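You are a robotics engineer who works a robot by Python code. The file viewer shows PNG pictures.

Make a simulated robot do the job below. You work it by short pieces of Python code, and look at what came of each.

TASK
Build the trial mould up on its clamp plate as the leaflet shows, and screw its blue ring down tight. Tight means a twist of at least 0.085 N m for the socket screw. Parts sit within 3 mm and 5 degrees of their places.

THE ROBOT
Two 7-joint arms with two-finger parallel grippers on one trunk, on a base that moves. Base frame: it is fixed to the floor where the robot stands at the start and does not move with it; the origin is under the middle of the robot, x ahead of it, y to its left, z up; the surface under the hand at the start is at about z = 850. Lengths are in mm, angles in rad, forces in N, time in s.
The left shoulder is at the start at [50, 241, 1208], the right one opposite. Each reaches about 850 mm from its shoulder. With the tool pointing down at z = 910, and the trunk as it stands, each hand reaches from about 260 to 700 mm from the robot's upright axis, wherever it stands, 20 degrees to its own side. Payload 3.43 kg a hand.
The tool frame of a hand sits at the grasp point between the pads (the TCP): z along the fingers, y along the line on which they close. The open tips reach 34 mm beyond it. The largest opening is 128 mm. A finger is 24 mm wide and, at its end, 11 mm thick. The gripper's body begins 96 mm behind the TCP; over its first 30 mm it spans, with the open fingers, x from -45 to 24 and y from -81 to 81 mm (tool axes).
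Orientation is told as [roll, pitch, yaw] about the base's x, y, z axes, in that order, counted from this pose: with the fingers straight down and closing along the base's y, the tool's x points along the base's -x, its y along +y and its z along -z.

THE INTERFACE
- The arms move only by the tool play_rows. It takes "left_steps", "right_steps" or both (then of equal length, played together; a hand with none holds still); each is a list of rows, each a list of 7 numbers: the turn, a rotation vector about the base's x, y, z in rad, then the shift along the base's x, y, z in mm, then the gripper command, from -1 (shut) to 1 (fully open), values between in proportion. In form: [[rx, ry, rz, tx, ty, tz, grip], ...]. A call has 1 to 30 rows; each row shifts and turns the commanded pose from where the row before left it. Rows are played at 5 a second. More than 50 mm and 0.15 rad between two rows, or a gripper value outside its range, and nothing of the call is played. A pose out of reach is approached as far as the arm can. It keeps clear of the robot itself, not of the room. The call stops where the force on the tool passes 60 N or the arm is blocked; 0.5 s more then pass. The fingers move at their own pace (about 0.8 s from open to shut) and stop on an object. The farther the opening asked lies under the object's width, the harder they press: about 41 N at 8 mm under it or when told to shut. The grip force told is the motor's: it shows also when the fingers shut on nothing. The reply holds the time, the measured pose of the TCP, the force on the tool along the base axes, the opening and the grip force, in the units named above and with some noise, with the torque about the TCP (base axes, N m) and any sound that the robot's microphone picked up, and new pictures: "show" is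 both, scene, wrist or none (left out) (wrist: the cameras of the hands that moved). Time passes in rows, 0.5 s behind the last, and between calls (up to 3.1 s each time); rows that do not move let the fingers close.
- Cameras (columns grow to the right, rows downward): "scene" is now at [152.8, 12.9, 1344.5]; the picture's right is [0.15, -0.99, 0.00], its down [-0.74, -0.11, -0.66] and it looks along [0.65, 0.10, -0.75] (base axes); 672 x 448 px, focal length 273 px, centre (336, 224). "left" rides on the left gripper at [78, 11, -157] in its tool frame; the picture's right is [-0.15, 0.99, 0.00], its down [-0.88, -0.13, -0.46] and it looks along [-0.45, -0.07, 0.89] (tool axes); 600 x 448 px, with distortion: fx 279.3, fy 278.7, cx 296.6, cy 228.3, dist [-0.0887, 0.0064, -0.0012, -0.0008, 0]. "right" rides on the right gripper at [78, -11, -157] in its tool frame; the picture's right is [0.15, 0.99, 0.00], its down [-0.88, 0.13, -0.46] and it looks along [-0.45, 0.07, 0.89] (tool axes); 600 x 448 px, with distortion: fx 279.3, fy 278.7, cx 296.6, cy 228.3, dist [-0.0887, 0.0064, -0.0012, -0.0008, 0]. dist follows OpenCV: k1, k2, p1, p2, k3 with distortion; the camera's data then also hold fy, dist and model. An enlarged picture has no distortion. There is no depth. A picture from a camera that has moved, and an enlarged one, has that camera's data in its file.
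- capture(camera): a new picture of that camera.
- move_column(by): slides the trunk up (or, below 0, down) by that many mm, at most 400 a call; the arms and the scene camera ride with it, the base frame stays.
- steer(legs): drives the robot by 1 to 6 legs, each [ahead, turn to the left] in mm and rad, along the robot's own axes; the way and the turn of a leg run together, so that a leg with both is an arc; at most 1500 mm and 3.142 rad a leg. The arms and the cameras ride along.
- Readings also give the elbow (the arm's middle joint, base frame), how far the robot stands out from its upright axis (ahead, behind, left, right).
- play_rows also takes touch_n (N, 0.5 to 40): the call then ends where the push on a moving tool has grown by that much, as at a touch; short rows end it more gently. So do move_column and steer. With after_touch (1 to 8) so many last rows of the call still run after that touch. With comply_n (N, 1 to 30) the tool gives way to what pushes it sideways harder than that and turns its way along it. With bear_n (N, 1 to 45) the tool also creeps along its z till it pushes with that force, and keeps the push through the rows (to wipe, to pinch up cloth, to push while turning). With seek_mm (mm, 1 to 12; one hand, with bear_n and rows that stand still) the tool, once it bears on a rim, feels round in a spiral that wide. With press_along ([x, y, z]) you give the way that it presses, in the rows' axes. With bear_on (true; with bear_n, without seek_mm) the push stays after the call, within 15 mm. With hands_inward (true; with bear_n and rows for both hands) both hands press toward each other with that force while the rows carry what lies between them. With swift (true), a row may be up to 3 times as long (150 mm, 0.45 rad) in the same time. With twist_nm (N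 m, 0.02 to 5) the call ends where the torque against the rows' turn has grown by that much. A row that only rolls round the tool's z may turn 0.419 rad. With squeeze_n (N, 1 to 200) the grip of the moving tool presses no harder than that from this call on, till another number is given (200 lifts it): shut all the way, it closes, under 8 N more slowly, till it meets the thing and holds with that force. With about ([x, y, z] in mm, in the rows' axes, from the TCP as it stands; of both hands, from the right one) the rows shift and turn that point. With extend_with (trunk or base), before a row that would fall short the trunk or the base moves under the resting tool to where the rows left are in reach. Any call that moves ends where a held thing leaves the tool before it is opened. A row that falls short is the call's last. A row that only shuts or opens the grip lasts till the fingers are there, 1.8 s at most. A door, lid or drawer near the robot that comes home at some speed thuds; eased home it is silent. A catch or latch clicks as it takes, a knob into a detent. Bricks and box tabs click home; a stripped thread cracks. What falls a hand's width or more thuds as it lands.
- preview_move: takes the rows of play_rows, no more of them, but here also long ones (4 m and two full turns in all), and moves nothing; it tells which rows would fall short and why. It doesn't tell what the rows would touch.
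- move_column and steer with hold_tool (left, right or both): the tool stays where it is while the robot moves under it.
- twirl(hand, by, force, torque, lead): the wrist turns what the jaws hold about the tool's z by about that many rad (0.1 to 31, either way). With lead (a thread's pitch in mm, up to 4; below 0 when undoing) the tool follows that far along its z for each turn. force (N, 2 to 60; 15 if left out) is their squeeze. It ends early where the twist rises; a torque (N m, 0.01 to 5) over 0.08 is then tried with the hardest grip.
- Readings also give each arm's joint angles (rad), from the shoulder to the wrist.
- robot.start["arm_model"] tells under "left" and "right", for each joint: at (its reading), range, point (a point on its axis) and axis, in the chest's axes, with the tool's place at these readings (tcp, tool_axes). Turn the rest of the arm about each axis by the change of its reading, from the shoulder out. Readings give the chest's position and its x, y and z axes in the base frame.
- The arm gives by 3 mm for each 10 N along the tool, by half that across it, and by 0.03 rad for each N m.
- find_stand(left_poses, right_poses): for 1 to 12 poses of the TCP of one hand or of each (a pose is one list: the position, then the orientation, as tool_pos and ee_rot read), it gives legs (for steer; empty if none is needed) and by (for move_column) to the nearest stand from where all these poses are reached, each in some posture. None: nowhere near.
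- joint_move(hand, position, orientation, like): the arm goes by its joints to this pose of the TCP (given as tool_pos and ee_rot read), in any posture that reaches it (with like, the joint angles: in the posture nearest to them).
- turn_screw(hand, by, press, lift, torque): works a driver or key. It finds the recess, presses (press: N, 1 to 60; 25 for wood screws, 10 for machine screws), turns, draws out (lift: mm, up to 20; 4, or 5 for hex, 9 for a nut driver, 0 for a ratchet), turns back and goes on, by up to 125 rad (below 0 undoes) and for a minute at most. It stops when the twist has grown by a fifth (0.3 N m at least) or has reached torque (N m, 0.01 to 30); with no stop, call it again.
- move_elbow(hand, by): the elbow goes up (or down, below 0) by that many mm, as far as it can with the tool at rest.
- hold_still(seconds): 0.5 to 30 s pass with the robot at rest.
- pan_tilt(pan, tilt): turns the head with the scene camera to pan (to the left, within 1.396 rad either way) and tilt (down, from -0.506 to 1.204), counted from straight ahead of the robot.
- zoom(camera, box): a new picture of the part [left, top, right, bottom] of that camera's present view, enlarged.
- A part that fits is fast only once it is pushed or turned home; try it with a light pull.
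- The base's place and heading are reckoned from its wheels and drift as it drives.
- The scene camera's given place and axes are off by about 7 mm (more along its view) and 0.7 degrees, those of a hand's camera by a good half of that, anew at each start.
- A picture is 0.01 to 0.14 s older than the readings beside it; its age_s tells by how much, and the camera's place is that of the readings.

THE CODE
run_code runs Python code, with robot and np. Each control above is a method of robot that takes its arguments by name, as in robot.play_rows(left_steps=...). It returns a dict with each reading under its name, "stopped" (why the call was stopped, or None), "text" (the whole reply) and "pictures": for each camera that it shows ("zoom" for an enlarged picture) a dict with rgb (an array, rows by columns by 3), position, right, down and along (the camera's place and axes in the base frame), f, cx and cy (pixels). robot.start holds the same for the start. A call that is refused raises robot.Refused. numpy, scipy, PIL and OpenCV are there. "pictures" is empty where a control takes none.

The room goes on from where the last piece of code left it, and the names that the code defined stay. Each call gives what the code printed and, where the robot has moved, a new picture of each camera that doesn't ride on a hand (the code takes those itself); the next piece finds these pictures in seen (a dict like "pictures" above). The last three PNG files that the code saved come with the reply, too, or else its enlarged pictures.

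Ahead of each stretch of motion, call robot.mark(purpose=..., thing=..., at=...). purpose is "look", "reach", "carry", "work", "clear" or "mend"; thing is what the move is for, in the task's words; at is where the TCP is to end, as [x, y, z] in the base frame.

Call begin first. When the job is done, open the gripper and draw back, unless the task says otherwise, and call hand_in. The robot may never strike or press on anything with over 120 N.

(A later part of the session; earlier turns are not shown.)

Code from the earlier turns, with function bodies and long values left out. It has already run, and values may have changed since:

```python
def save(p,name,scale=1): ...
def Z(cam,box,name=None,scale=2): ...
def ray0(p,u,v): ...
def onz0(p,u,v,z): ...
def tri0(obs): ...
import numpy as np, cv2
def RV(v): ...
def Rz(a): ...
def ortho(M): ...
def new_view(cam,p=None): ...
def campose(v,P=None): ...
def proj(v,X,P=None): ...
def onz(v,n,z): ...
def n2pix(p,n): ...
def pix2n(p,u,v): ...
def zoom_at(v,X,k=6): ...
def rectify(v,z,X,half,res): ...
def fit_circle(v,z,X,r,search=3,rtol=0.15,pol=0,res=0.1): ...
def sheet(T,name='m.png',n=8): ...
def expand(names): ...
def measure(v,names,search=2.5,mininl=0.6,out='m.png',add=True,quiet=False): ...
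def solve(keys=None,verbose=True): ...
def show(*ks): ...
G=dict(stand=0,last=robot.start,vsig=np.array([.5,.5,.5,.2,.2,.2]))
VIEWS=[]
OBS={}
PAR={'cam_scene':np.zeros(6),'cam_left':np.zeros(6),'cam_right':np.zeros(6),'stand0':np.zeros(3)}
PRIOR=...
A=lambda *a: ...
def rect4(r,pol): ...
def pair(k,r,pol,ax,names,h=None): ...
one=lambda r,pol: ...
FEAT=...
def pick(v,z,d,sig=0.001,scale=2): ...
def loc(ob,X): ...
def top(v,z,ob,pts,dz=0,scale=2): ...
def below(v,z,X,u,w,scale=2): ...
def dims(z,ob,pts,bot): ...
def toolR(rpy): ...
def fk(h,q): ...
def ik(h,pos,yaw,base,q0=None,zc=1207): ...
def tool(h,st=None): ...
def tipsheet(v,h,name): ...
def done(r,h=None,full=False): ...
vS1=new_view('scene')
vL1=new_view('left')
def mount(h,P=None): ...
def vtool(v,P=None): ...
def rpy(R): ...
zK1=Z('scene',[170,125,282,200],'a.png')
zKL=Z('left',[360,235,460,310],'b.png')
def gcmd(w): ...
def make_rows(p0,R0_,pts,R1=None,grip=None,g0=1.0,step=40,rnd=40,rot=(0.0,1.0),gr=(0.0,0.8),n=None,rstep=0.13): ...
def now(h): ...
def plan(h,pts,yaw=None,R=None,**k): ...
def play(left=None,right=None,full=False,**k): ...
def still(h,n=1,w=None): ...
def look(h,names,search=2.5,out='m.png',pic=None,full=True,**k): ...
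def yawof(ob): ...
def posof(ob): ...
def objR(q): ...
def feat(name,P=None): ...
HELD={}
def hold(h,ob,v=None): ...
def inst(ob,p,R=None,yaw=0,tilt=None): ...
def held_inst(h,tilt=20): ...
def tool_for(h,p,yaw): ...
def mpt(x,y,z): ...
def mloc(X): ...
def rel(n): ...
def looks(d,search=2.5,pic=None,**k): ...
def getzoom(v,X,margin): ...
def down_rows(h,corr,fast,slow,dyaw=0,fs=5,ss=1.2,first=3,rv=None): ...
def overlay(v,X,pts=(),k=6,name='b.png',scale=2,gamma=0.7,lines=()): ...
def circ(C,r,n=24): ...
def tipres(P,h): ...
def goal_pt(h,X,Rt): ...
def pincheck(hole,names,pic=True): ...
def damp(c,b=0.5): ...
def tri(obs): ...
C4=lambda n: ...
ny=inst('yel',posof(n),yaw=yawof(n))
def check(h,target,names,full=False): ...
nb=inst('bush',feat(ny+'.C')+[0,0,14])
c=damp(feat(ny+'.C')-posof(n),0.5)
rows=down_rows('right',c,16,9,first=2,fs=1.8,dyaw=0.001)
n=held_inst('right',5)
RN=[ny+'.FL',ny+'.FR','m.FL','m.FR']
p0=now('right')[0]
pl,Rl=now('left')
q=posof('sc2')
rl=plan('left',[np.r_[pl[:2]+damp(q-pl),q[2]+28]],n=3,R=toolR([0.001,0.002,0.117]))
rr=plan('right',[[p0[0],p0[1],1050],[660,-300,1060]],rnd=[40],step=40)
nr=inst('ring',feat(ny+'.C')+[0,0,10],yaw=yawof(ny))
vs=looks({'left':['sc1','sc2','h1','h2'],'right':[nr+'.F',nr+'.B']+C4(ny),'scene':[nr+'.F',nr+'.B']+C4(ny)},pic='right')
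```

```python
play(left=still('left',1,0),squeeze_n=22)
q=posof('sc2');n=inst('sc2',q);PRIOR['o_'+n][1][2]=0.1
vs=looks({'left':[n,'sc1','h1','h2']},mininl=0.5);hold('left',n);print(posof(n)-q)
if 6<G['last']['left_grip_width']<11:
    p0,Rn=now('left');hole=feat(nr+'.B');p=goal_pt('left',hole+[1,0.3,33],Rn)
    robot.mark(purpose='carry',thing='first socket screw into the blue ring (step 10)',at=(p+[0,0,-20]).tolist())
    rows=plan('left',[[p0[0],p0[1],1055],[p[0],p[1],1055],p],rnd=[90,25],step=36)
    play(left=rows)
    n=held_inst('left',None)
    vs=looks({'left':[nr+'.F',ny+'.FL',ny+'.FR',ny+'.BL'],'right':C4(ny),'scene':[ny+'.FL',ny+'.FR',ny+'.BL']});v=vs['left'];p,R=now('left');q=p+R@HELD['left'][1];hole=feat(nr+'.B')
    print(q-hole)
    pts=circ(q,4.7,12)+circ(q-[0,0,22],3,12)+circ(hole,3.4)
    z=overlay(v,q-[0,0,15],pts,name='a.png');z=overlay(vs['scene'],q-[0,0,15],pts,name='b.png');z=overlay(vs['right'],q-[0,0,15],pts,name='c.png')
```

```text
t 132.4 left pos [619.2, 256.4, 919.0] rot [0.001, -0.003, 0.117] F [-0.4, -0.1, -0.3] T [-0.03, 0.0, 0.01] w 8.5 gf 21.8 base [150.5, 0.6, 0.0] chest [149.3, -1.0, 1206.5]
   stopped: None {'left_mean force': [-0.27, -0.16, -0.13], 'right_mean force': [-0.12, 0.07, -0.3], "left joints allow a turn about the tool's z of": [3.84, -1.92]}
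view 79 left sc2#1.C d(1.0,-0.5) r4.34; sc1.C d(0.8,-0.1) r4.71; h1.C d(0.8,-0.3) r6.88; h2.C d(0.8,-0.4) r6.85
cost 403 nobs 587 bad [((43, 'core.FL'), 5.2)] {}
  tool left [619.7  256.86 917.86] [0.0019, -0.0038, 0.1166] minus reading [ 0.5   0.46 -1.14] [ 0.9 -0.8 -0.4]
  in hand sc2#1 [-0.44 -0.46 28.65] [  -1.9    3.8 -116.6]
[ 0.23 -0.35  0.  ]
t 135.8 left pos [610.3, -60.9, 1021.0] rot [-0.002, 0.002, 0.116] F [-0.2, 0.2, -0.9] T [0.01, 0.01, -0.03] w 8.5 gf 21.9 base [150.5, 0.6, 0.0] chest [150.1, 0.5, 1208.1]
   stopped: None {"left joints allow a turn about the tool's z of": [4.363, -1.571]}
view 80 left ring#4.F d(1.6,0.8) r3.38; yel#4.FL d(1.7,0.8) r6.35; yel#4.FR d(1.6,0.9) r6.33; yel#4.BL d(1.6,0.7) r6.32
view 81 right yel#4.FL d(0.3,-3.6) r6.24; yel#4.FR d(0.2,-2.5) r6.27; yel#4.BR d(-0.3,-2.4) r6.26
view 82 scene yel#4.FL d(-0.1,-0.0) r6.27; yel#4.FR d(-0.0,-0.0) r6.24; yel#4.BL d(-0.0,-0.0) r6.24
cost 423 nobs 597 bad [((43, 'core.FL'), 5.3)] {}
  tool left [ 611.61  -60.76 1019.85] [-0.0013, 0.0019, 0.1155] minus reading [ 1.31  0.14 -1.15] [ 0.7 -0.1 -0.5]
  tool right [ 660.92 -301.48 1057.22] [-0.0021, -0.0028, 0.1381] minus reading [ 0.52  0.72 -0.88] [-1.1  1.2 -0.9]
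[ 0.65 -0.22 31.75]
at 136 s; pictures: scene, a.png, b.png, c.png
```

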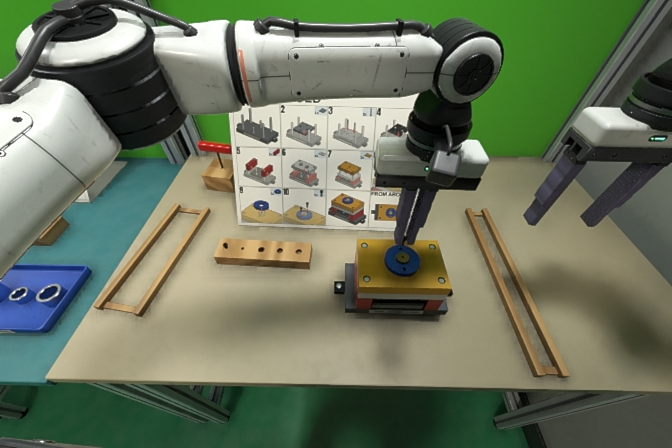

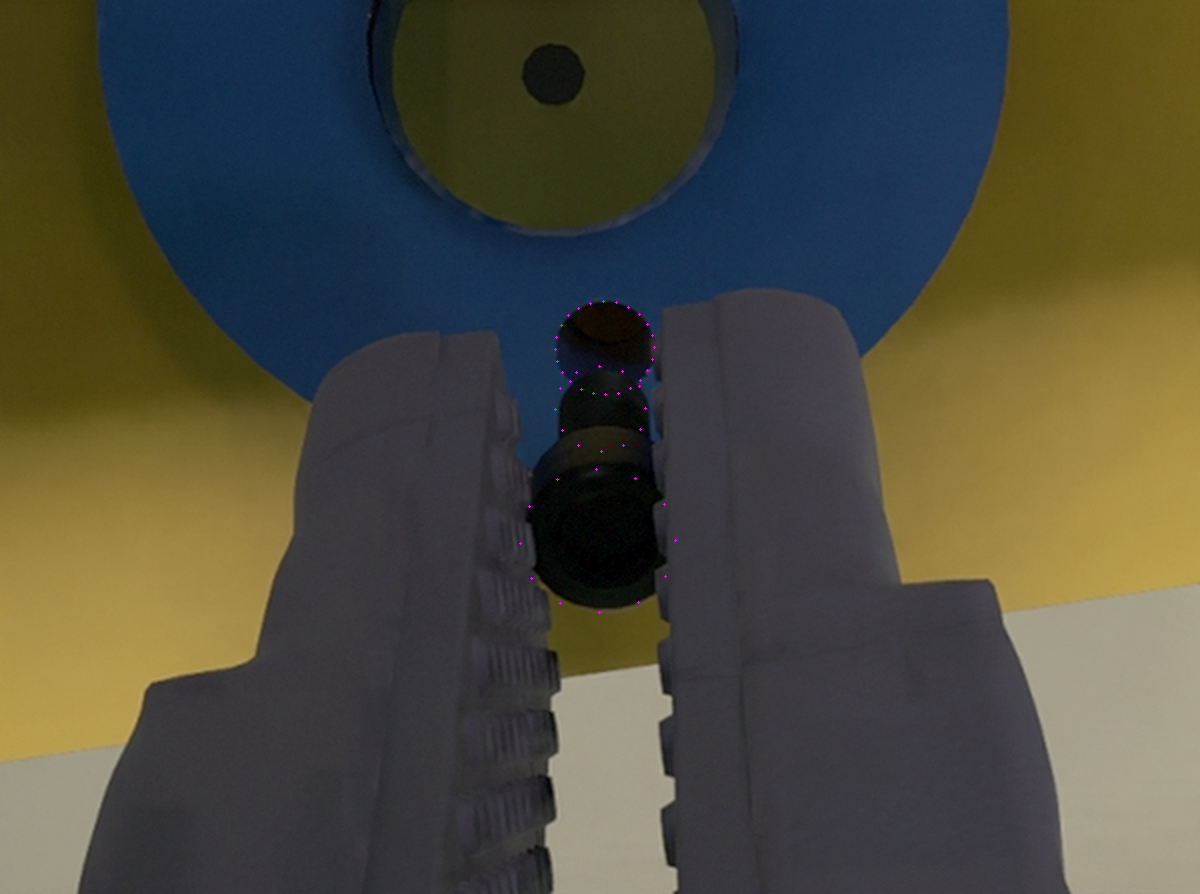

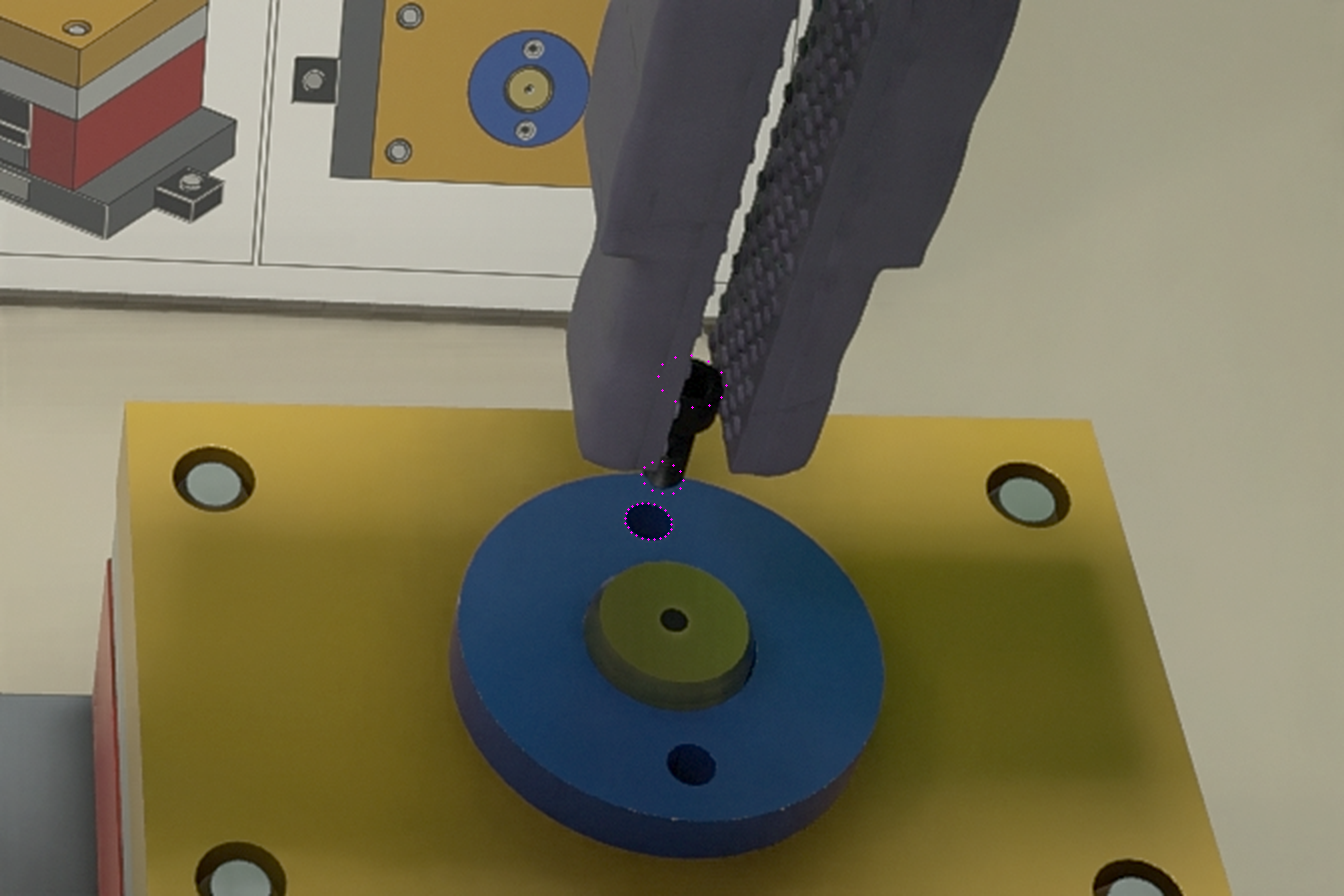

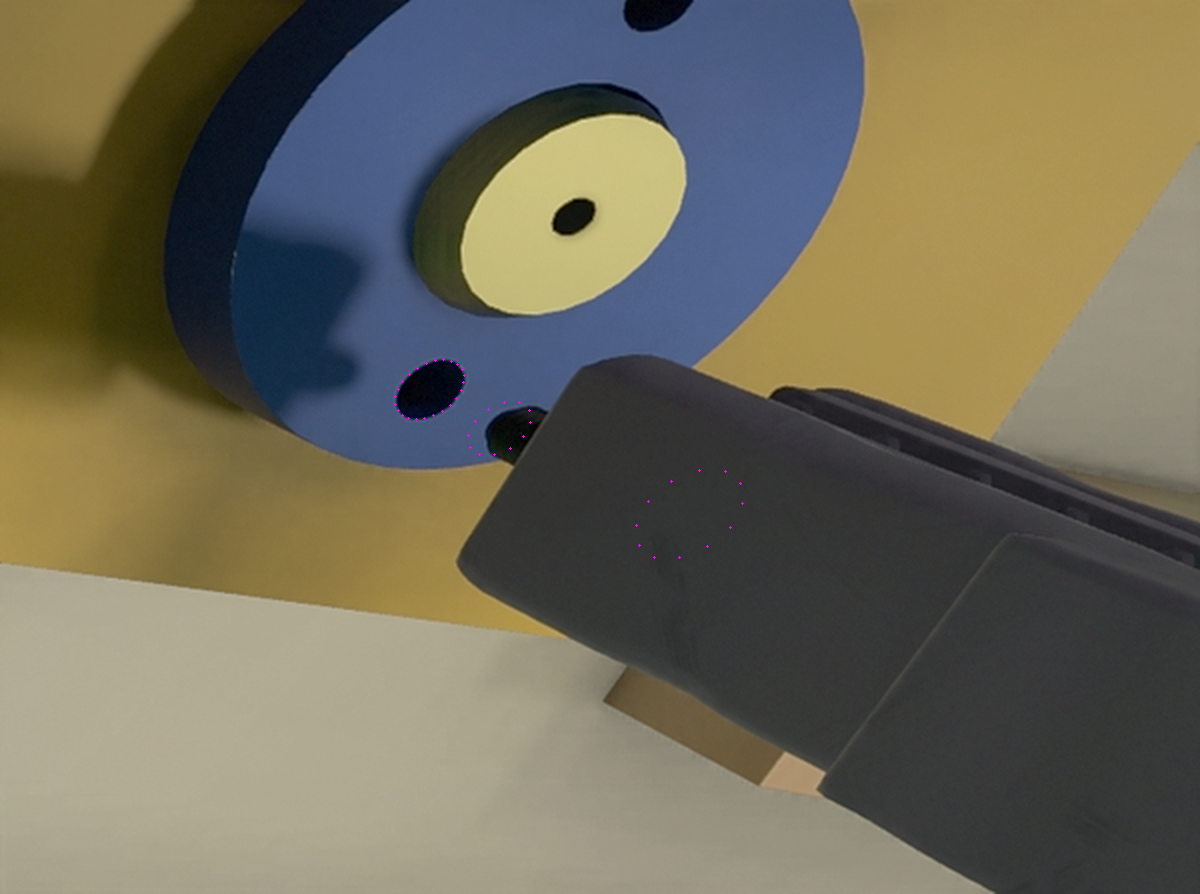

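```python
HELD['left']=('sc2',A(-0.25,-0.15,28.65),HELD['left'][2])
SN=[nr+'.F',ny+'.FL',ny+'.FR',ny+'.BL']
rows=down_rows('left',(-0.4,0.2),7.5,17,first=2.5,fs=2.5,ss=1.1)
play(left=rows,touch_n=3)
e=check('left',nr+'.B',SN)
```

```text
t 140.2 left pos [610.8, -60.4, 999.0] rot [-0.003, 0.002, 0.114] F [0.2, -0.8, -0.4] T [0.01, 0.02, 0.03] w 8.4 gf 22.4 base [150.5, 0.6, 0.0] chest [150.1, 0.4, 1207.9]
   stopped: stopped in row 19 (left hand): the force on the tool changed by as much as was asked; the commanded pose now lies on the row's line, as far along as the tool got {"left joints allow a turn about the tool's z of": [4.363, -1.571], 'stopped in row 19 (left hand)': "the force on the tool changed by as much as was asked; the commanded pose now lies on the row's line, as far along as the tool got"}
  tool [611.51 -60.56 997.78] [-0.003, 0.0012, 0.1153] n 4 held-target [0.35 0.22 9.67]
at 140 s; pictures: scene, m.png
```

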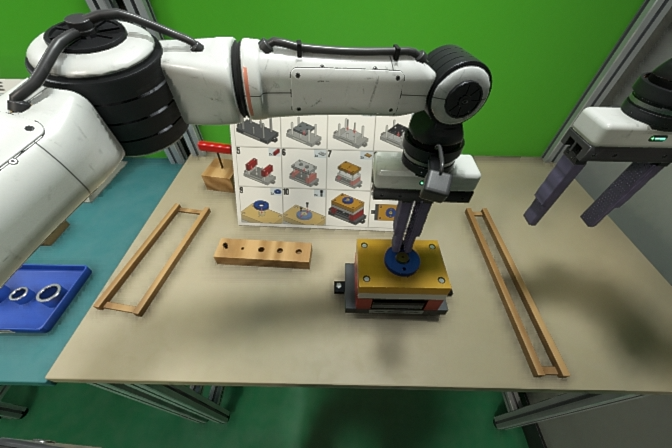

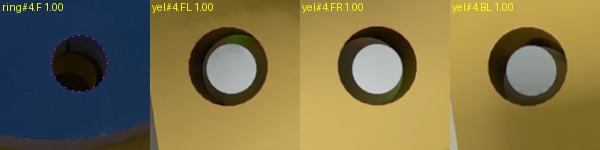

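```python
p0=now('left')[0]
robot.mark(purpose='clear',thing='first socket screw (step 10)',at=[p0[0],p0[1],1030])
play(left=still('left',1,24))
q=posof('sc1')
robot.mark(purpose='reach',thing='second socket screw (step 10)',at=(q+[0,0,28]).tolist())
rl=plan('left',[[p0[0],p0[1],1040],[q[0]+0.5,q[1]-1,1015],q+[0.5,-1,46]],rnd=[25,55],step=40)
play(left=rl)
nsB=inst('sc2',feat(nr+'.B')+[0,0,9.5]);FEAT['h3']=one(3.3,1);PAR['o_h3']=np.r_[posof('sc2')[:2],posof('h1')[2],0]
vs=looks({'left':['sc1','h1','h2'],'right':[nsB,nr+'.F']+C4(ny),'scene':[nsB,nr+'.F']+C4(ny)},search=3.5)
print(posof(nsB)-feat(ny+'.sB'),now('left')[0]-posof('sc1'))
```

```text
t 140.7 left pos [610.1, -59.3, 998.7] rot [-0.002, 0.001, 0.118] F [-0.1, 1.0, -0.4] T [0.0, 0.0, -0.02] w 24.6 gf 0.1 base [150.5, 0.6, 0.0] chest [150.1, 0.7, 1208.0]
   stopped: None {'left_mean force': [0.02, -0.85, -0.69], 'right_mean force': [0.1, 0.24, 0.12], "left joints allow a turn about the tool's z of": [4.363, -1.571]}
t 143.7 left pos [618.1, 289.0, 934.8] rot [-0.002, 0.001, 0.115] F [-0.7, 0.0, 0.2] T [-0.04, 0.0, 0.02] w 24.6 gf 0.0 base [150.5, 0.6, 0.0] chest [149.8, 0.4, 1209.5]
   stopped: None {"left joints allow a turn about the tool's z of": [3.84, -2.094]}
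view 84 left sc1.C d(0.5,0.9) r4.76; h1.C d(0.5,0.2) r6.90; h2.C d(0.6,-0.1) r6.89
view 85 right sc2#3.C d(-0.1,-2.0) r4.67; ring#4.F d(0.2,-2.7) r3.30; yel#4.FL d(0.3,-3.2) r6.24; yel#4.FR d(0.3,-2.1) r6.26; yel#4.BL d(-0.2,-3.2) r6.24; yel#4.BR d(-0.1,-2.1) r6.26
view 86 scene sc2#3.C d(0.3,0.6) r4.69; ring#4.F d(0.1,0.2) r3.27; yel#4.FL d(0.0,0.2) r6.23; yel#4.FR d(0.1,0.2) r6.24; yel#4.BL d(0.1,0.3) r6.21; yel#4.BR d(0.2,0.3) r6.21
cost 448 nobs 616 bad [((43, 'core.FL'), 5.3)] {}
  tool left [618.1 289.3 934.2] [-0.0033, 0.0024, 0.1152] minus reading [-0.   0.3 -0.6] [-1.3  1.4  0.2]
  tool right [ 660.77 -301.75 1056.77] [-0.0022, -0.002, 0.1378] minus reading [ 0.37  0.45 -1.03] [-1.2  0.  -1.2]
[-0.05  0.04 19.81] [ 1.47 -2.48 44.99]
at 144 s; pictures: scene, m.png
```

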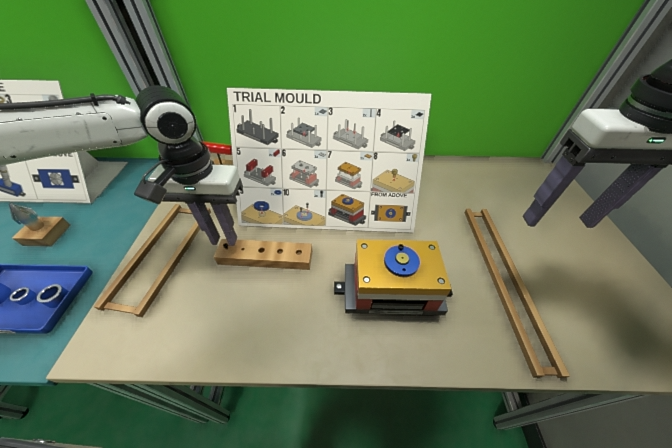

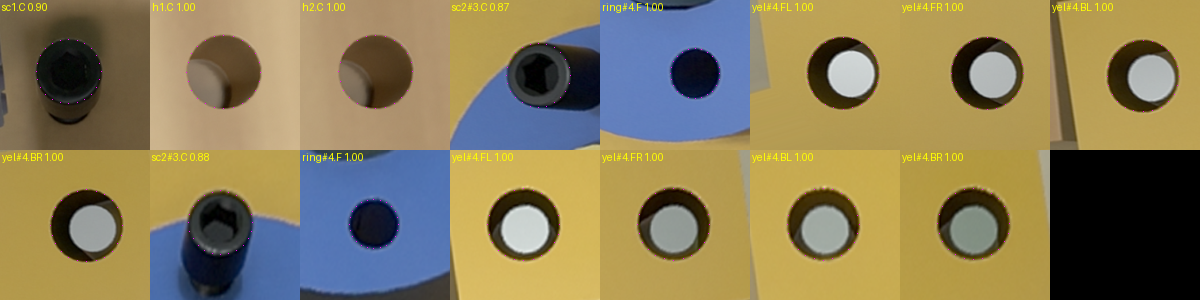

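```python
pl,Rl=now('left');q=posof('sc1')
rl=plan('left',[np.r_[pl[:2]+damp(q-pl,0.7),q[2]+28.3]],n=3)
play(left=rl)
vs=looks({'left':['sc1','h1','h2']});e=now('left')[0]-posof('sc1');print(e)
if np.linalg.norm(e[:2])<0.9 and 27.8<e[2]<29.6:
    hold('left','sc1');HELD['left'][1][1]=0
    play(left=still('left',1,0))
    v=new_view('left');measure(v,['h1','h2','sc1'],out=None);solve(['v%d'%v['id']],verbose=False);p,R=vtool(v);q=p+R@HELD['left'][1]
    overlay(v,q,circ(q,4.7,12),scale=1,gamma=0.5);OBS.pop((v['id'],'sc1.C'),None)
```

```text
t 144.8 left pos [614.7, 291.4, 916.8] rot [-0.002, 0.001, 0.115] F [0.5, -0.2, 0.8] T [0.06, -0.01, 0.0] w 24.6 gf 0.1 base [150.5, 0.6, 0.0] chest [149.7, 0.3, 1209.5]
   stopped: None {"left joints allow a turn about the tool's z of": [3.84, -2.094]}
view 87 left sc1.C d(0.8,-0.2) r4.70; h1.C d(0.8,0.1) r6.84; h2.C d(0.8,0.1) r6.82
cost 451 nobs 619 bad [((43, 'core.FL'), 5.3)] {}
  tool left [615.7  291.49 917.02] [-0.0014, 0.0012, 0.1162] minus reading [1.   0.09 0.22] [0.6 0.2 1.2]
[-0.96 -0.28 27.79]
at 145 s; pictures: scene, m.png
```

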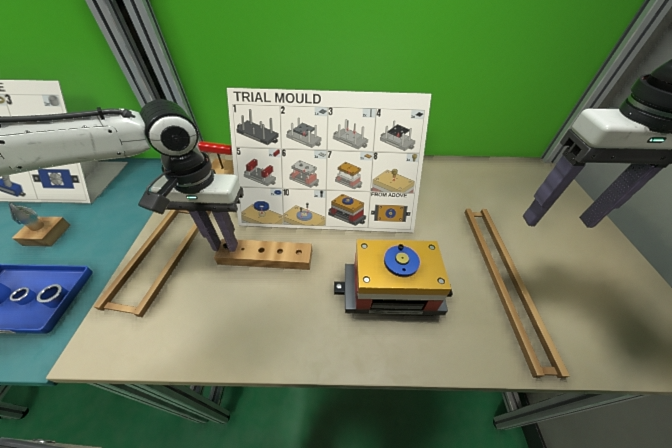

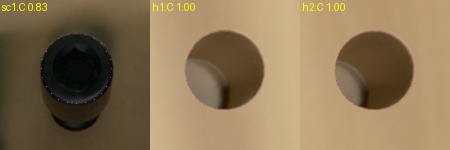

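```python
play(left=[[0,0,0,0,0.1,0.7,-1],[0,0,0,0,0,0,-1]]+[[0,0,0,0,0,0,-1]]*3)
vs=looks({'left':['h1','h2']},quiet=True);v=vs['left']
hold('left','sc1');HELD['left'][1][1]=0
p,R=vtool(v);q=p+R@HELD['left'][1];overlay(v,q,circ(q,4.7,12),scale=1,gamma=0.5,name='b.png')
if 6<G['last']['left_grip_width']<10.2 and G['last']['left_finger_force']>12:
    p0,Rn=now('left');hole=feat(nr+'.F');p=goal_pt('left',hole+[0.6,0.3,32],Rn)
    robot.mark(purpose='carry',thing='second socket screw into the blue ring (step 10)',at=(p+[0,0,-22]).tolist())
    rows=plan('left',[[p0[0],p0[1],1055],[p[0],p[1],1055],p],rnd=[90,25],step=36)
    play(left=rows)
    SN=[ny+'.FL',ny+'.FR',ny+'.BL','m.FL']
    e=check('left',nr+'.F',SN,True);v=VIEWS[-1];p,R=now('left');q=p+R@HELD['left'][1];hole=feat(nr+'.F');print(feat(ny+'.sF')-hole)
    pts=circ(q,4.7,12)+circ(q-[0,0,20.5],3,12)+circ(hole,3.4)
    z=overlay(v,q-[0,0,15],pts,name='a.png',gamma=0.55)
```

```text
t 147.1 left pos [616.1, 292.0, 918.6] rot [0.0, 0.002, 0.116] F [0.1, 0.2, 0.5] T [-0.04, -0.03, -0.02] w 8.2 gf 28.7 base [150.5, 0.6, 0.0] chest [149.7, 0.3, 1209.5]
   stopped: None {'left_mean force': [0.34, -0.24, 0.24], 'right_mean force': [0.24, 0.17, 0.04], "left joints allow a turn about the tool's z of": [3.84, -2.094]}
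cost 454 nobs 621 bad [((43, 'core.FL'), 5.3)] {}
  tool left [615.93 291.42 917.67] [-0.0027, 0.0021, 0.1161] minus reading [-0.17 -0.58 -0.93] [-2.7  0.1  0.1]
  in hand sc1 [-0.82  0.37 28.45] [   2.7   -2.1 -116.1]
t 150.8 left pos [569.2, -65.3, 1020.2] rot [0.0, 0.002, 0.116] F [0.1, -1.1, -0.2] T [0.02, -0.01, 0.0] w 8.2 gf 29.1 base [150.5, 0.6, 0.0] chest [150.3, -0.8, 1207.5]
   stopped: None {"left joints allow a turn about the tool's z of": [4.538, -1.745]}
  tool [ 569.74  -66.06 1020.6 ] [-0.0017, 0.0014, 0.1155] n 4 held-target [ 0.67  1.   32.69]
[  0.08   0.4  -10.07]
at 151 s; pictures: scene, b.png, m.png, a.png
```

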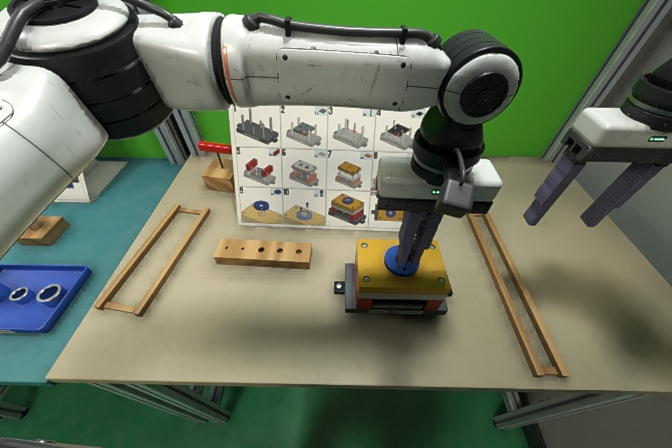

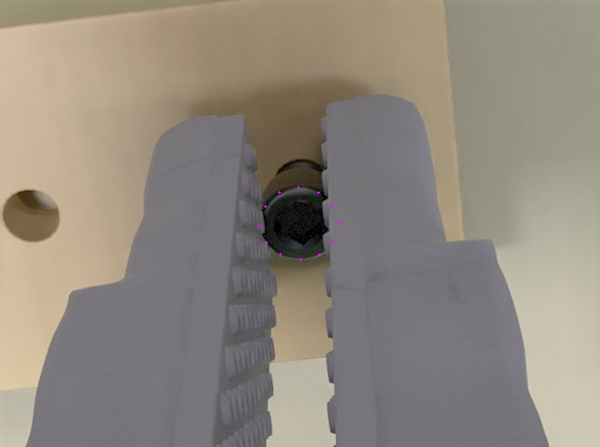

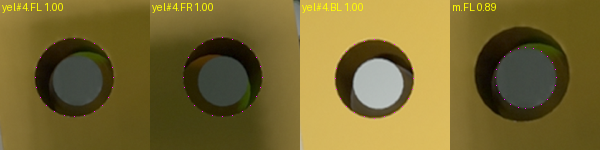

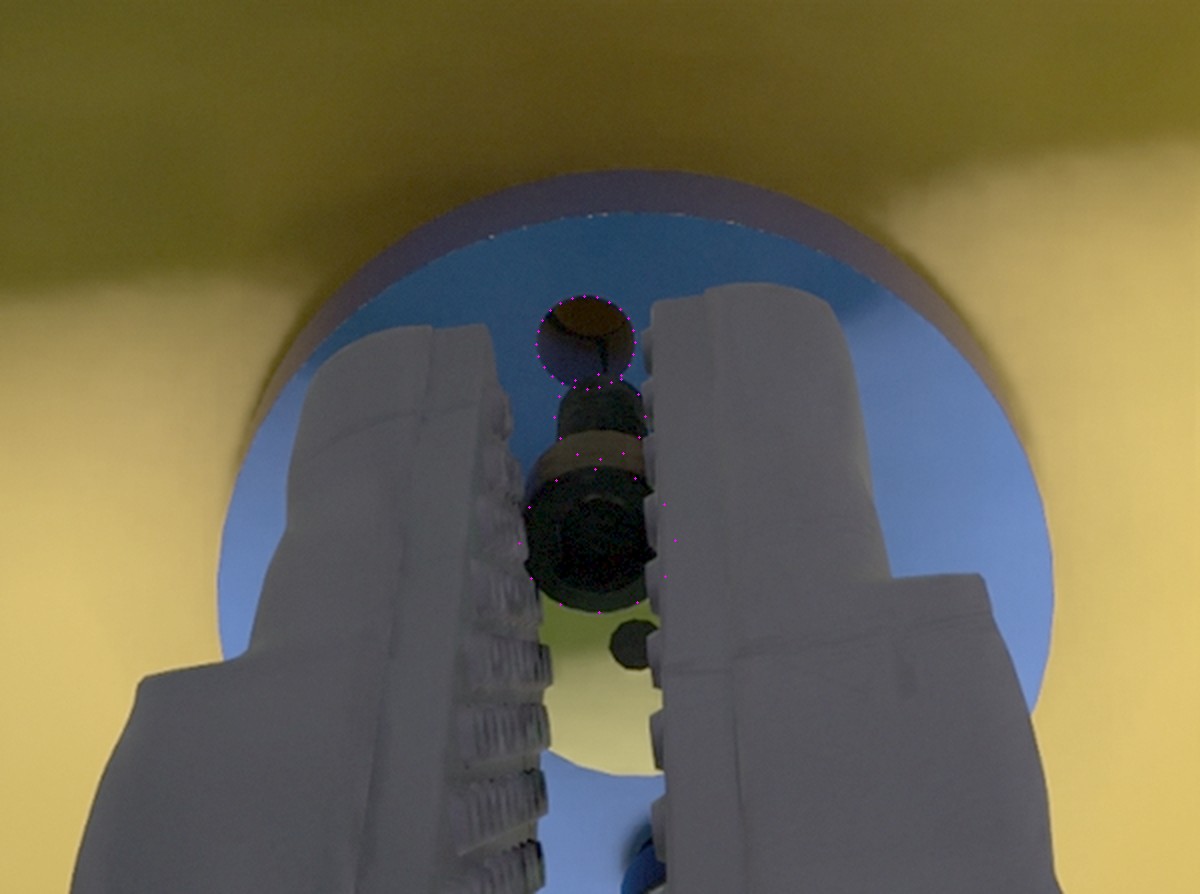

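```python
rows=down_rows('left',(-0.65,-0.5),8,18,first=2.5,fs=2.8,ss=1.1)
play(left=rows,touch_n=3)
e=check('left',nr+'.F',SN)
```

```text
t 154.8 left pos [568.8, -66.6, 999.8] rot [0.0, 0.002, 0.116] F [0.3, -0.4, 0.5] T [-0.02, 0.0, -0.01] w 8.2 gf 29.3 base [150.5, 0.6, 0.0] chest [150.3, -0.8, 1207.4]
   stopped: stopped in row 18 (left hand): the force on the tool changed by as much as was asked; the commanded pose now lies on the row's line, as far along as the tool got {"left joints allow a turn about the tool's z of": [4.538, -1.745], 'stopped in row 18 (left hand)': "the force on the tool changed by as much as was asked; the commanded pose now lies on the row's line, as far along as the tool got"}
  tool [569.1  -66.86 997.82] [-0.0009, 0.0016, 0.1156] n 4 held-target [0.02 0.22 9.91]
at 155 s; pictures: scene, m.png
```

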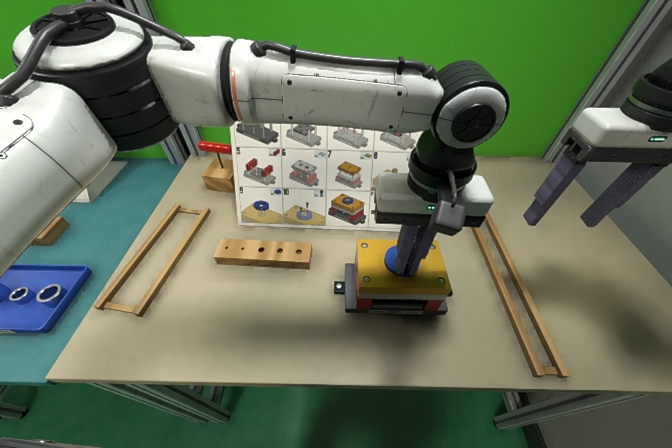

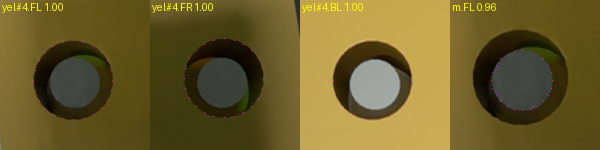

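```python
K,res=tri([(vS1,pix2n(zK1,627/2,512/2)),(vL1,pix2n(zKL,662/2,743/2))]);print('key hole',K,res)
print('block FR top',tri([(vS1,pix2n(zK1,718/2,641/2)),(vL1,pix2n(zKL,434/2,575/2))]),'bottom',tri([(vS1,pix2n(zK1,780/2,813/2)),(vL1,pix2n(zKL,347/2,402/2))]))
def onx(v,n_,x):
    o,R=campose(v);d=R@np.r_[n_,1];return o+d*(x-o[0])/d[0]
print('shaft at handle', onx(vS1,pix2n(zK1,573/2,334/2),K[0]))
for dx in (7,8,9,10):
    print(dx,'front top edge',onx(vS1,pix2n(zK1,340/2,222/2),K[0]-dx),onx(vS1,pix2n(zK1,712/2,271/2),K[0]-dx),'front bottom',onx(vS1,pix2n(zK1,365/2,304/2),K[0]-dx),onx(vS1,pix2n(zK1,730/2,351/2),K[0]-dx),'back top',onx(vS1,pix2n(zK1,375/2,189/2),K[0]+dx))
vb=VIEWS[38];v50=VIEWS[50];v42=VIEWS[42]
print('teal',onz(vb,pix2n(vb['pic'],80/1.5,385/1.5),850),'pelvis',onz(vb,pix2n(vb['pic'],120/1.5,235/1.5),850))
print(tri([(vb,pix2n(vb['pic'],72/1.5,395/1.5)),(v50,pix2n(v50['pic'],30/1.5,356/1.5))]),tri([(vb,pix2n(vb['pic'],100/1.5,205/1.5)),(v50,pix2n(v50['pic'],70/1.5,160/1.5))]),tri([(vb,pix2n(vb['pic'],160/1.5,258/1.5)),(v50,pix2n(v50['pic'],130/1.5,217/1.5))]))
kp=[K[0],K[1],985,0,0,-1.57]
print(robot.find_stand(left_poses=[kp])['text'])
print(robot.find_stand(left_poses=[kp,[K[0],K[1],1060,0,0,-1.57],[570,-67,1090,0,0,0],[611,-60,1090,0,0,0]])['text'])
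for base in ([235,0,0],[250,0,0],[230,-8,-0.2],[215,-10,-0.3],[200,-10,-0.4]):
    print(base)
    for p_ in (kp,[K[0],K[1],1060,0,0,-1.57],[570,-67,1090,0,0,0]):
        q,e=ik('left',p_[:3],p_[5],base);print('  ',q,round(e,1))
```

```text
key hole [854.24 404.29 898.73] [0.47, 0.47]
block FR top (array([812.29, 364.11, 899.9 ]), [0.06, 0.06]) bottom (array([813.14, 364.33, 849.98]), [0.09, 0.09])
shaft at handle [854.24 402.21 945.03]
7 front top edge [847.24 441.46 972.09] [847.24 360.36 969.47] front bottom [847.24 443.51 952.2 ] [847.24 362.09 950.03] back top [861.24 441.17 971.53]
8 front top edge [846.24 440.66 972.78] [846.24 359.72 970.16] front bottom [846.24 442.71 952.93] [846.24 361.44 950.76] back top [862.24 441.95 970.85]
9 front top edge [845.24 439.86 973.47] [845.24 359.07 970.86] front bottom [845.24 441.91 953.66] [845.24 360.79 951.49] back top [863.24 442.73 970.18]
10 front top edge [844.24 439.07 974.16] [844.24 358.42 971.55] front bottom [844.24 441.11 954.38] [844.24 360.14 952.22] back top [864.24 443.5  969.51]
teal [ 228.97 -134.08  850.  ] pelvis [323.72   9.03 850.  ]
(array([ 176.97, -168.98,  818.42]), [0.11, 0.11]) (array([131.6 ,   3.01, 638.04]), [0.24, 0.24]) (array([206.16, -65.71, 651.99]), [1.4, 1.4])
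legs: [[0.0, -1.571], [-225.0, 0.0], [0.0, 0.524]]
by: 0.0
legs: [[0.0, -1.571], [-225.0, 0.0], [0.0, 0.524]]
by: 0.0
[235, 0, 0]
   [ 1.65  0.59 -1.74  0.63  1.71 -1.55 -1.53] 0.0
   [ 1.77  0.54 -1.74  0.54  1.72 -1.69 -1.58] 0.0
   [ 1.9   0.04 -1.5   1.68  1.9  -1.61  1.66] 0.0
[250, 0, 0]
   [ 1.66  0.67 -1.74  0.79  1.7  -1.54 -1.46] 0.0
   [ 1.79  0.64 -1.73  0.72  1.71 -1.68 -1.49] 0.0
   [ 1.9   0.04 -1.49  1.73  1.91 -1.61  1.71] 0.0
[230, -8, -0.2]
   [ 1.7   1.01 -1.75  0.96  1.67 -1.55 -1.42] 0.0
   [ 1.84  0.97 -1.74  0.9   1.65 -1.71 -1.44] 0.0
   [ 1.89  0.29 -1.5   1.88  1.91 -1.63  1.81] 0.0
[215, -10, -0.3]
   [ 1.71  1.14 -1.76  0.98  1.65 -1.55 -1.44] 0.0
   [ 1.86  1.11 -1.74  0.92  1.62 -1.72 -1.46] 0.0
   [ 1.88  0.42 -1.51  1.93  1.9  -1.64  1.84] 0.0
[200, -10, -0.4]
   [ 1.73  1.27 -1.76  0.99  1.63 -1.57 -1.46] 0.0
   [ 1.89  1.23 -1.73  0.93  1.57 -1.75 -1.48] 0.0
   [ 1.88  0.55 -1.51  1.99  1.9  -1.66  1.86] 0.0
at 155 s; pictures: scene
```

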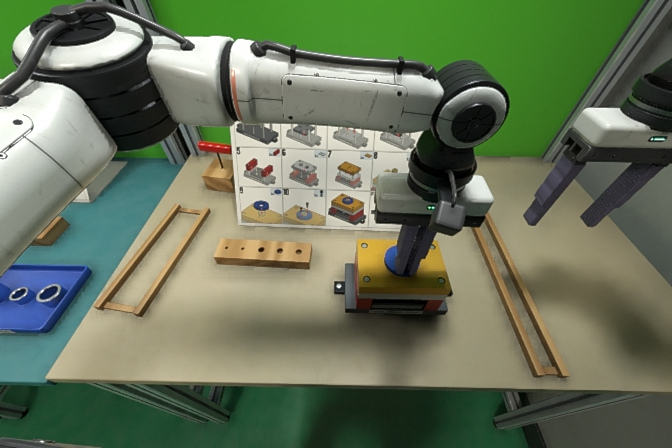

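```python
p0=now('left')[0]
robot.mark(purpose='clear',thing='second socket screw (step 10)',at=[p0[0],p0[1],1040])
play(left=still('left',1,24))
robot.mark(purpose='reach',thing='T-handle hex key for the socket screws',at=[854,403,973])
rl=plan('left',[[p0[0],p0[1],1065],[640,400,1065],[752,406,1060]],R=toolR([0,0,-1.567]),rnd=[35,110],rot=(0.08,0.8),step=45,grip=44,gr=(0.2,0.8))
pv=robot.preview_move(left_steps=rl.tolist())['text'];print(len(rl),pv)
if 'every row is in reach' in pv:
    play(left=rl)
    nsF=inst('sc1',feat(nr+'.F')+[0,0,9.8])
    vs=looks({'right':[nsB,nsF]+C4(ny),'scene':[nsB,nsF]+C4(ny)},search=3.5)
    print(posof(nsB)-feat(ny+'.sB'),posof(nsF)-feat(ny+'.sF'))
    vK0=new_view('left');save(vK0['pic'],'a.png',1.5);zK2=Z('scene',[170,125,282,200],'b.png');vK2=vs['scene']
```

```text
t 155.4 left pos [568.7, -66.7, 999.8] rot [0.0, 0.002, 0.116] F [0.5, 0.3, 0.5] T [-0.01, 0.01, 0.03] w 24.3 gf 0.1 base [150.5, 0.6, 0.0] chest [150.3, -0.8, 1207.4]
   stopped: None {'left_mean force': [0.21, -0.13, 0.2], 'right_mean force': [-0.22, 0.3, 0.23], "left joints allow a turn about the tool's z of": [4.538, -1.745]}
20 every row is in reach
t 159.9 left pos [753.2, 404.8, 1057.9] rot [-0.003, -0.003, -1.567] F [0.2, -0.3, -0.4] T [0.02, 0.01, 0.01] w 43.3 gf 0.0 base [150.5, 0.6, 0.0] chest [150.3, -0.9, 1207.2]
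   stopped: None {"left joints allow a turn about the tool's z of": [1.396, -4.363]}
view 91 right sc2#3.C d(-0.2,-2.7) r4.67; sc1#1.C d(0.1,-2.4) r4.67; yel#4.FL d(0.1,-3.2) r6.25; yel#4.FR d(0.2,-2.2) r6.27; yel#4.BL d(-0.4,-3.1) r6.24; yel#4.BR d(-0.2,-2.1) r6.27
view 92 scene sc2#3.C d(0.0,-0.0) r4.70; sc1#1.C d(0.1,0.4) r4.71; yel#4.FL d(-0.1,-0.1) r6.23; yel#4.FR d(0.1,-0.1) r6.23; yel#4.BL d(-0.1,0.0) r6.23; yel#4.BR d(0.2,0.0) r6.22
cost 483 nobs 641 bad [((43, 'core.FL'), 5.3)] {}
  tool right [ 660.62 -301.73 1056.73] [-0.0025, -0.0025, 0.1368] minus reading [ 0.22  0.57 -1.17] [-1.5 -0.5 -2.2]
[-0.05  0.04 19.8 ] [ 0.01 -0.01 19.85]
at 160 s; pictures: scene, m.png, a.png, b.png
```

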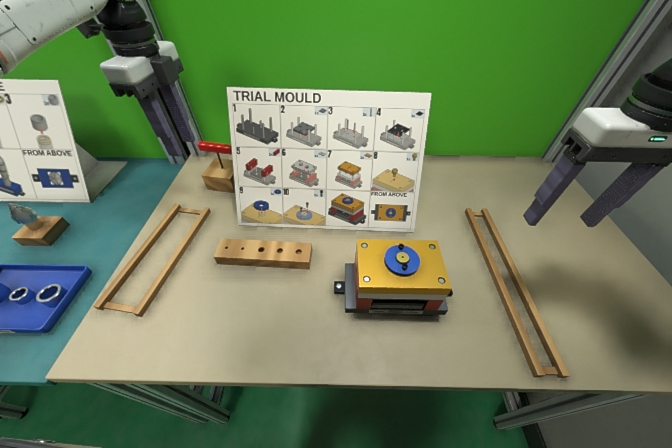

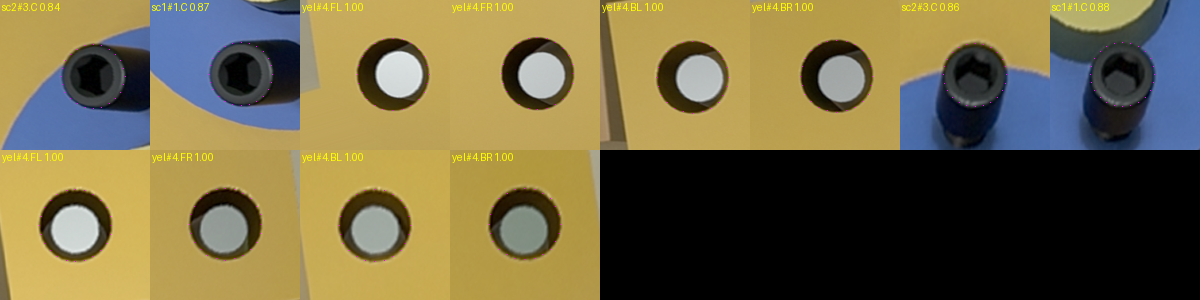

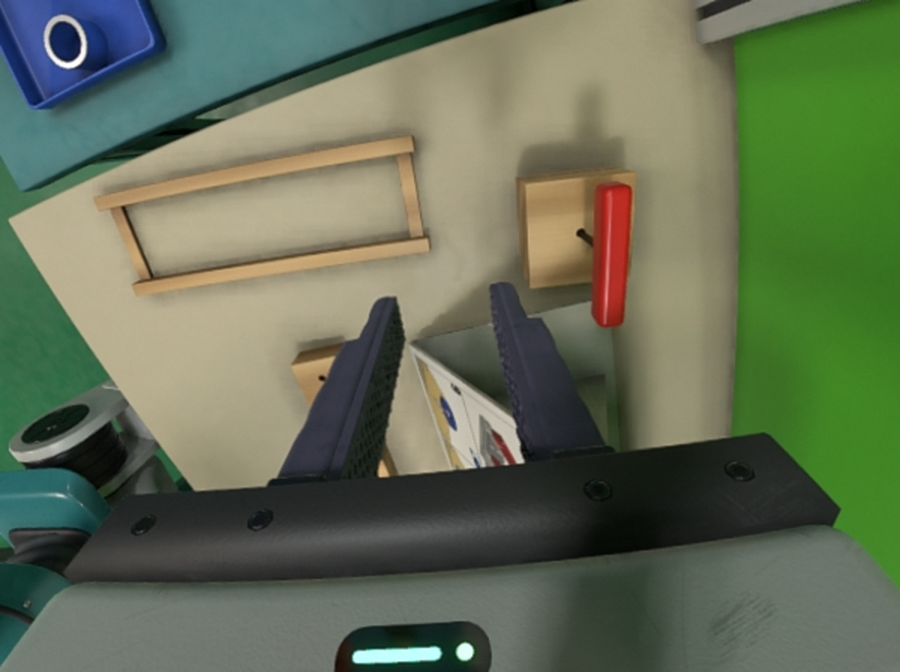

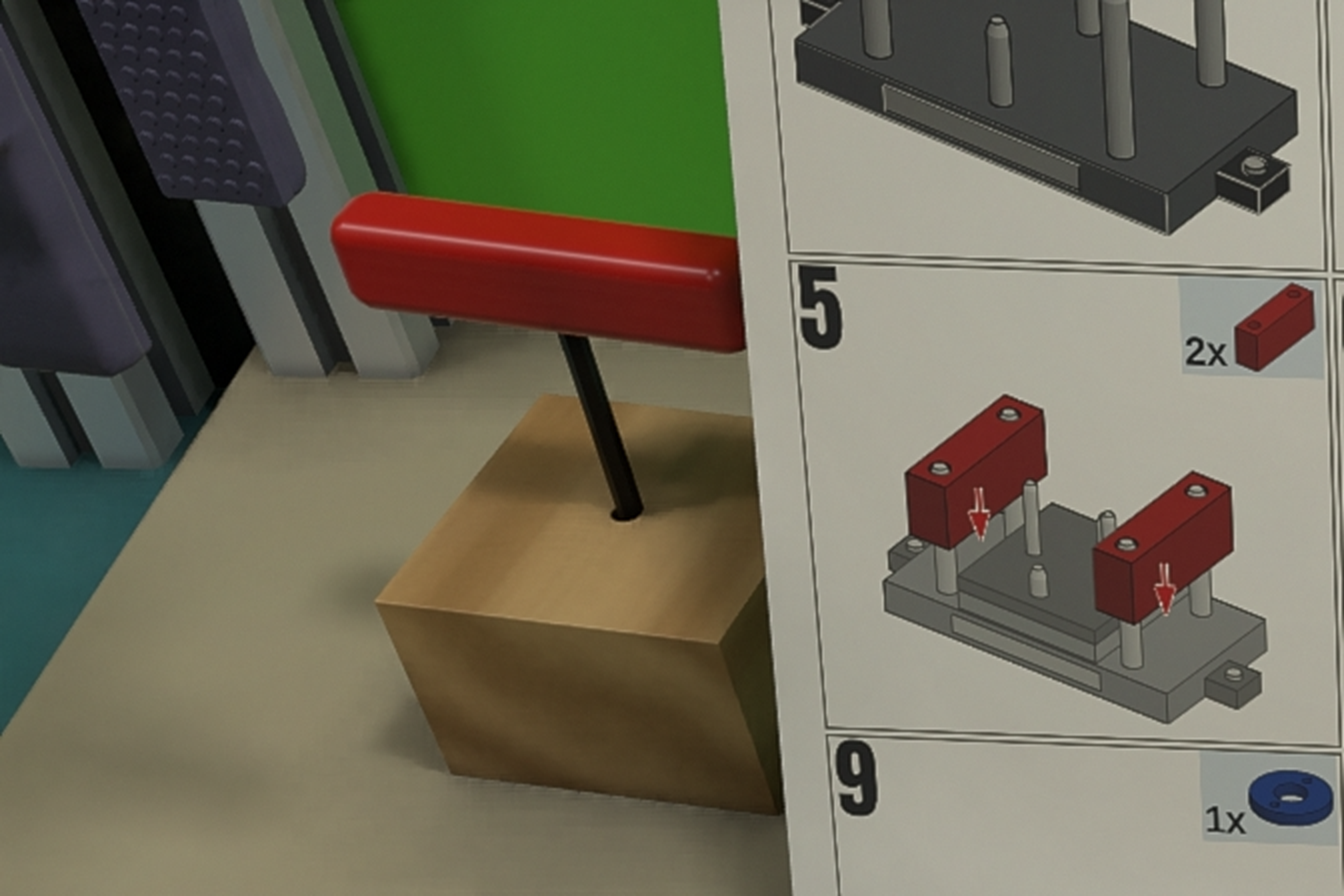

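```python
zK0=overlay(vK0,A(854,403,935),k=3.2,name='a.png')
r=done(robot.steer(legs=[[102,0]],hold_tool='right'),full=True)
G['stand']=2;PAR['stand2']=np.zeros(3);PRIOR['stand2']=(0,A(5,5,10))
vS2=new_view('scene');measure(vS2,C4(ny)+['h1','h2'],search=6,out=None);solve();show('stand2')
vs=looks({'right':[nsB,nsF]+C4(ny)},search=3.5)
vK3=new_view('left');zK3=overlay(vK3,A(854,410,945),k=2.6,name='b.png');zK4=overlay(vS2,A(854,403,945),k=4,name='c.png')
```

```text
t: 162.4
left_tool_pos: [852.3, 406.4, 1058.8]
left_ee_rot: [0.0, 0.001, -1.566]
left_wrist_force: [0.4, -0.5, -0.2]
left_ft_torque: [0.01, 0.04, -0.01]
left_grip_width: 43.3
left_finger_force: 0.0
left_joint angles: [1.724, 0.649, -1.564, 0.745, 1.581, -1.728, -1.471]
left_elbow: [554.7, 417.0, 1245.4]
right_tool_pos: [658.9, -300.7, 1058.5]
right_ee_rot: [-0.001, -0.004, 0.141]
right_wrist_force: [0.4, -0.4, -0.4]
right_ft_torque: [-0.01, -0.03, 0.0]
right_grip_width: 82.1
right_finger_force: 0.0
right_joint angles: [1.604, 1.112, -1.326, 1.962, 1.688, -1.817, 0.731]
right_elbow: [458.0, -511.5, 1215.9]
trunk travel left (down, up): [-379.0, 22.0]
robot x, y, heading: [252.4, 2.2, 0.003]
stands out: [668.0, 280.0, 505.0, 577.0]
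chest position: [251.4, 0.7, 1207.3]
chest axes: [[1.0, 0.0024, -0.0001], [-0.0024, 1.0, 0.0], [0.0001, 0.0, 1.0]]
head pan, tilt: [0.154, 0.846]
view 94 scene yel#4.FL d(-1.8,0.3) r6.28; yel#4.FR d(-1.5,0.4) r6.26; yel#4.BL d(-1.9,0.6) r6.23; yel#4.BR d(-1.5,0.6) r6.24; h1.C d(-1.6,0.4) r6.80; h2.C d(-1.6,0.4) r6.82
cost 492 nobs 647 bad [((43, 'core.FL'), 5.3)] {}
stand2 [ 1.96  0.27 -1.18] +- [0.72 0.94 1.17]
view 95 right sc2#3.C d(1.4,0.8) r4.71; sc1#1.C d(1.4,0.7) r4.71; yel#4.FL d(1.3,0.7) r6.29; yel#4.FR d(1.4,0.6) r6.31; yel#4.BL d(1.3,0.9) r6.28; yel#4.BR d(1.4,0.8) r6.30
cost 495 nobs 653 bad [((43, 'core.FL'), 5.3)] {}
  tool right [ 661.15 -301.26 1057.35] [-0.0027, -0.0049, 0.1367] minus reading [ 2.25 -0.56 -1.15] [-1.7 -0.9 -4.3]
at 162 s; pictures: scene, m.png, b.png, c.png
```

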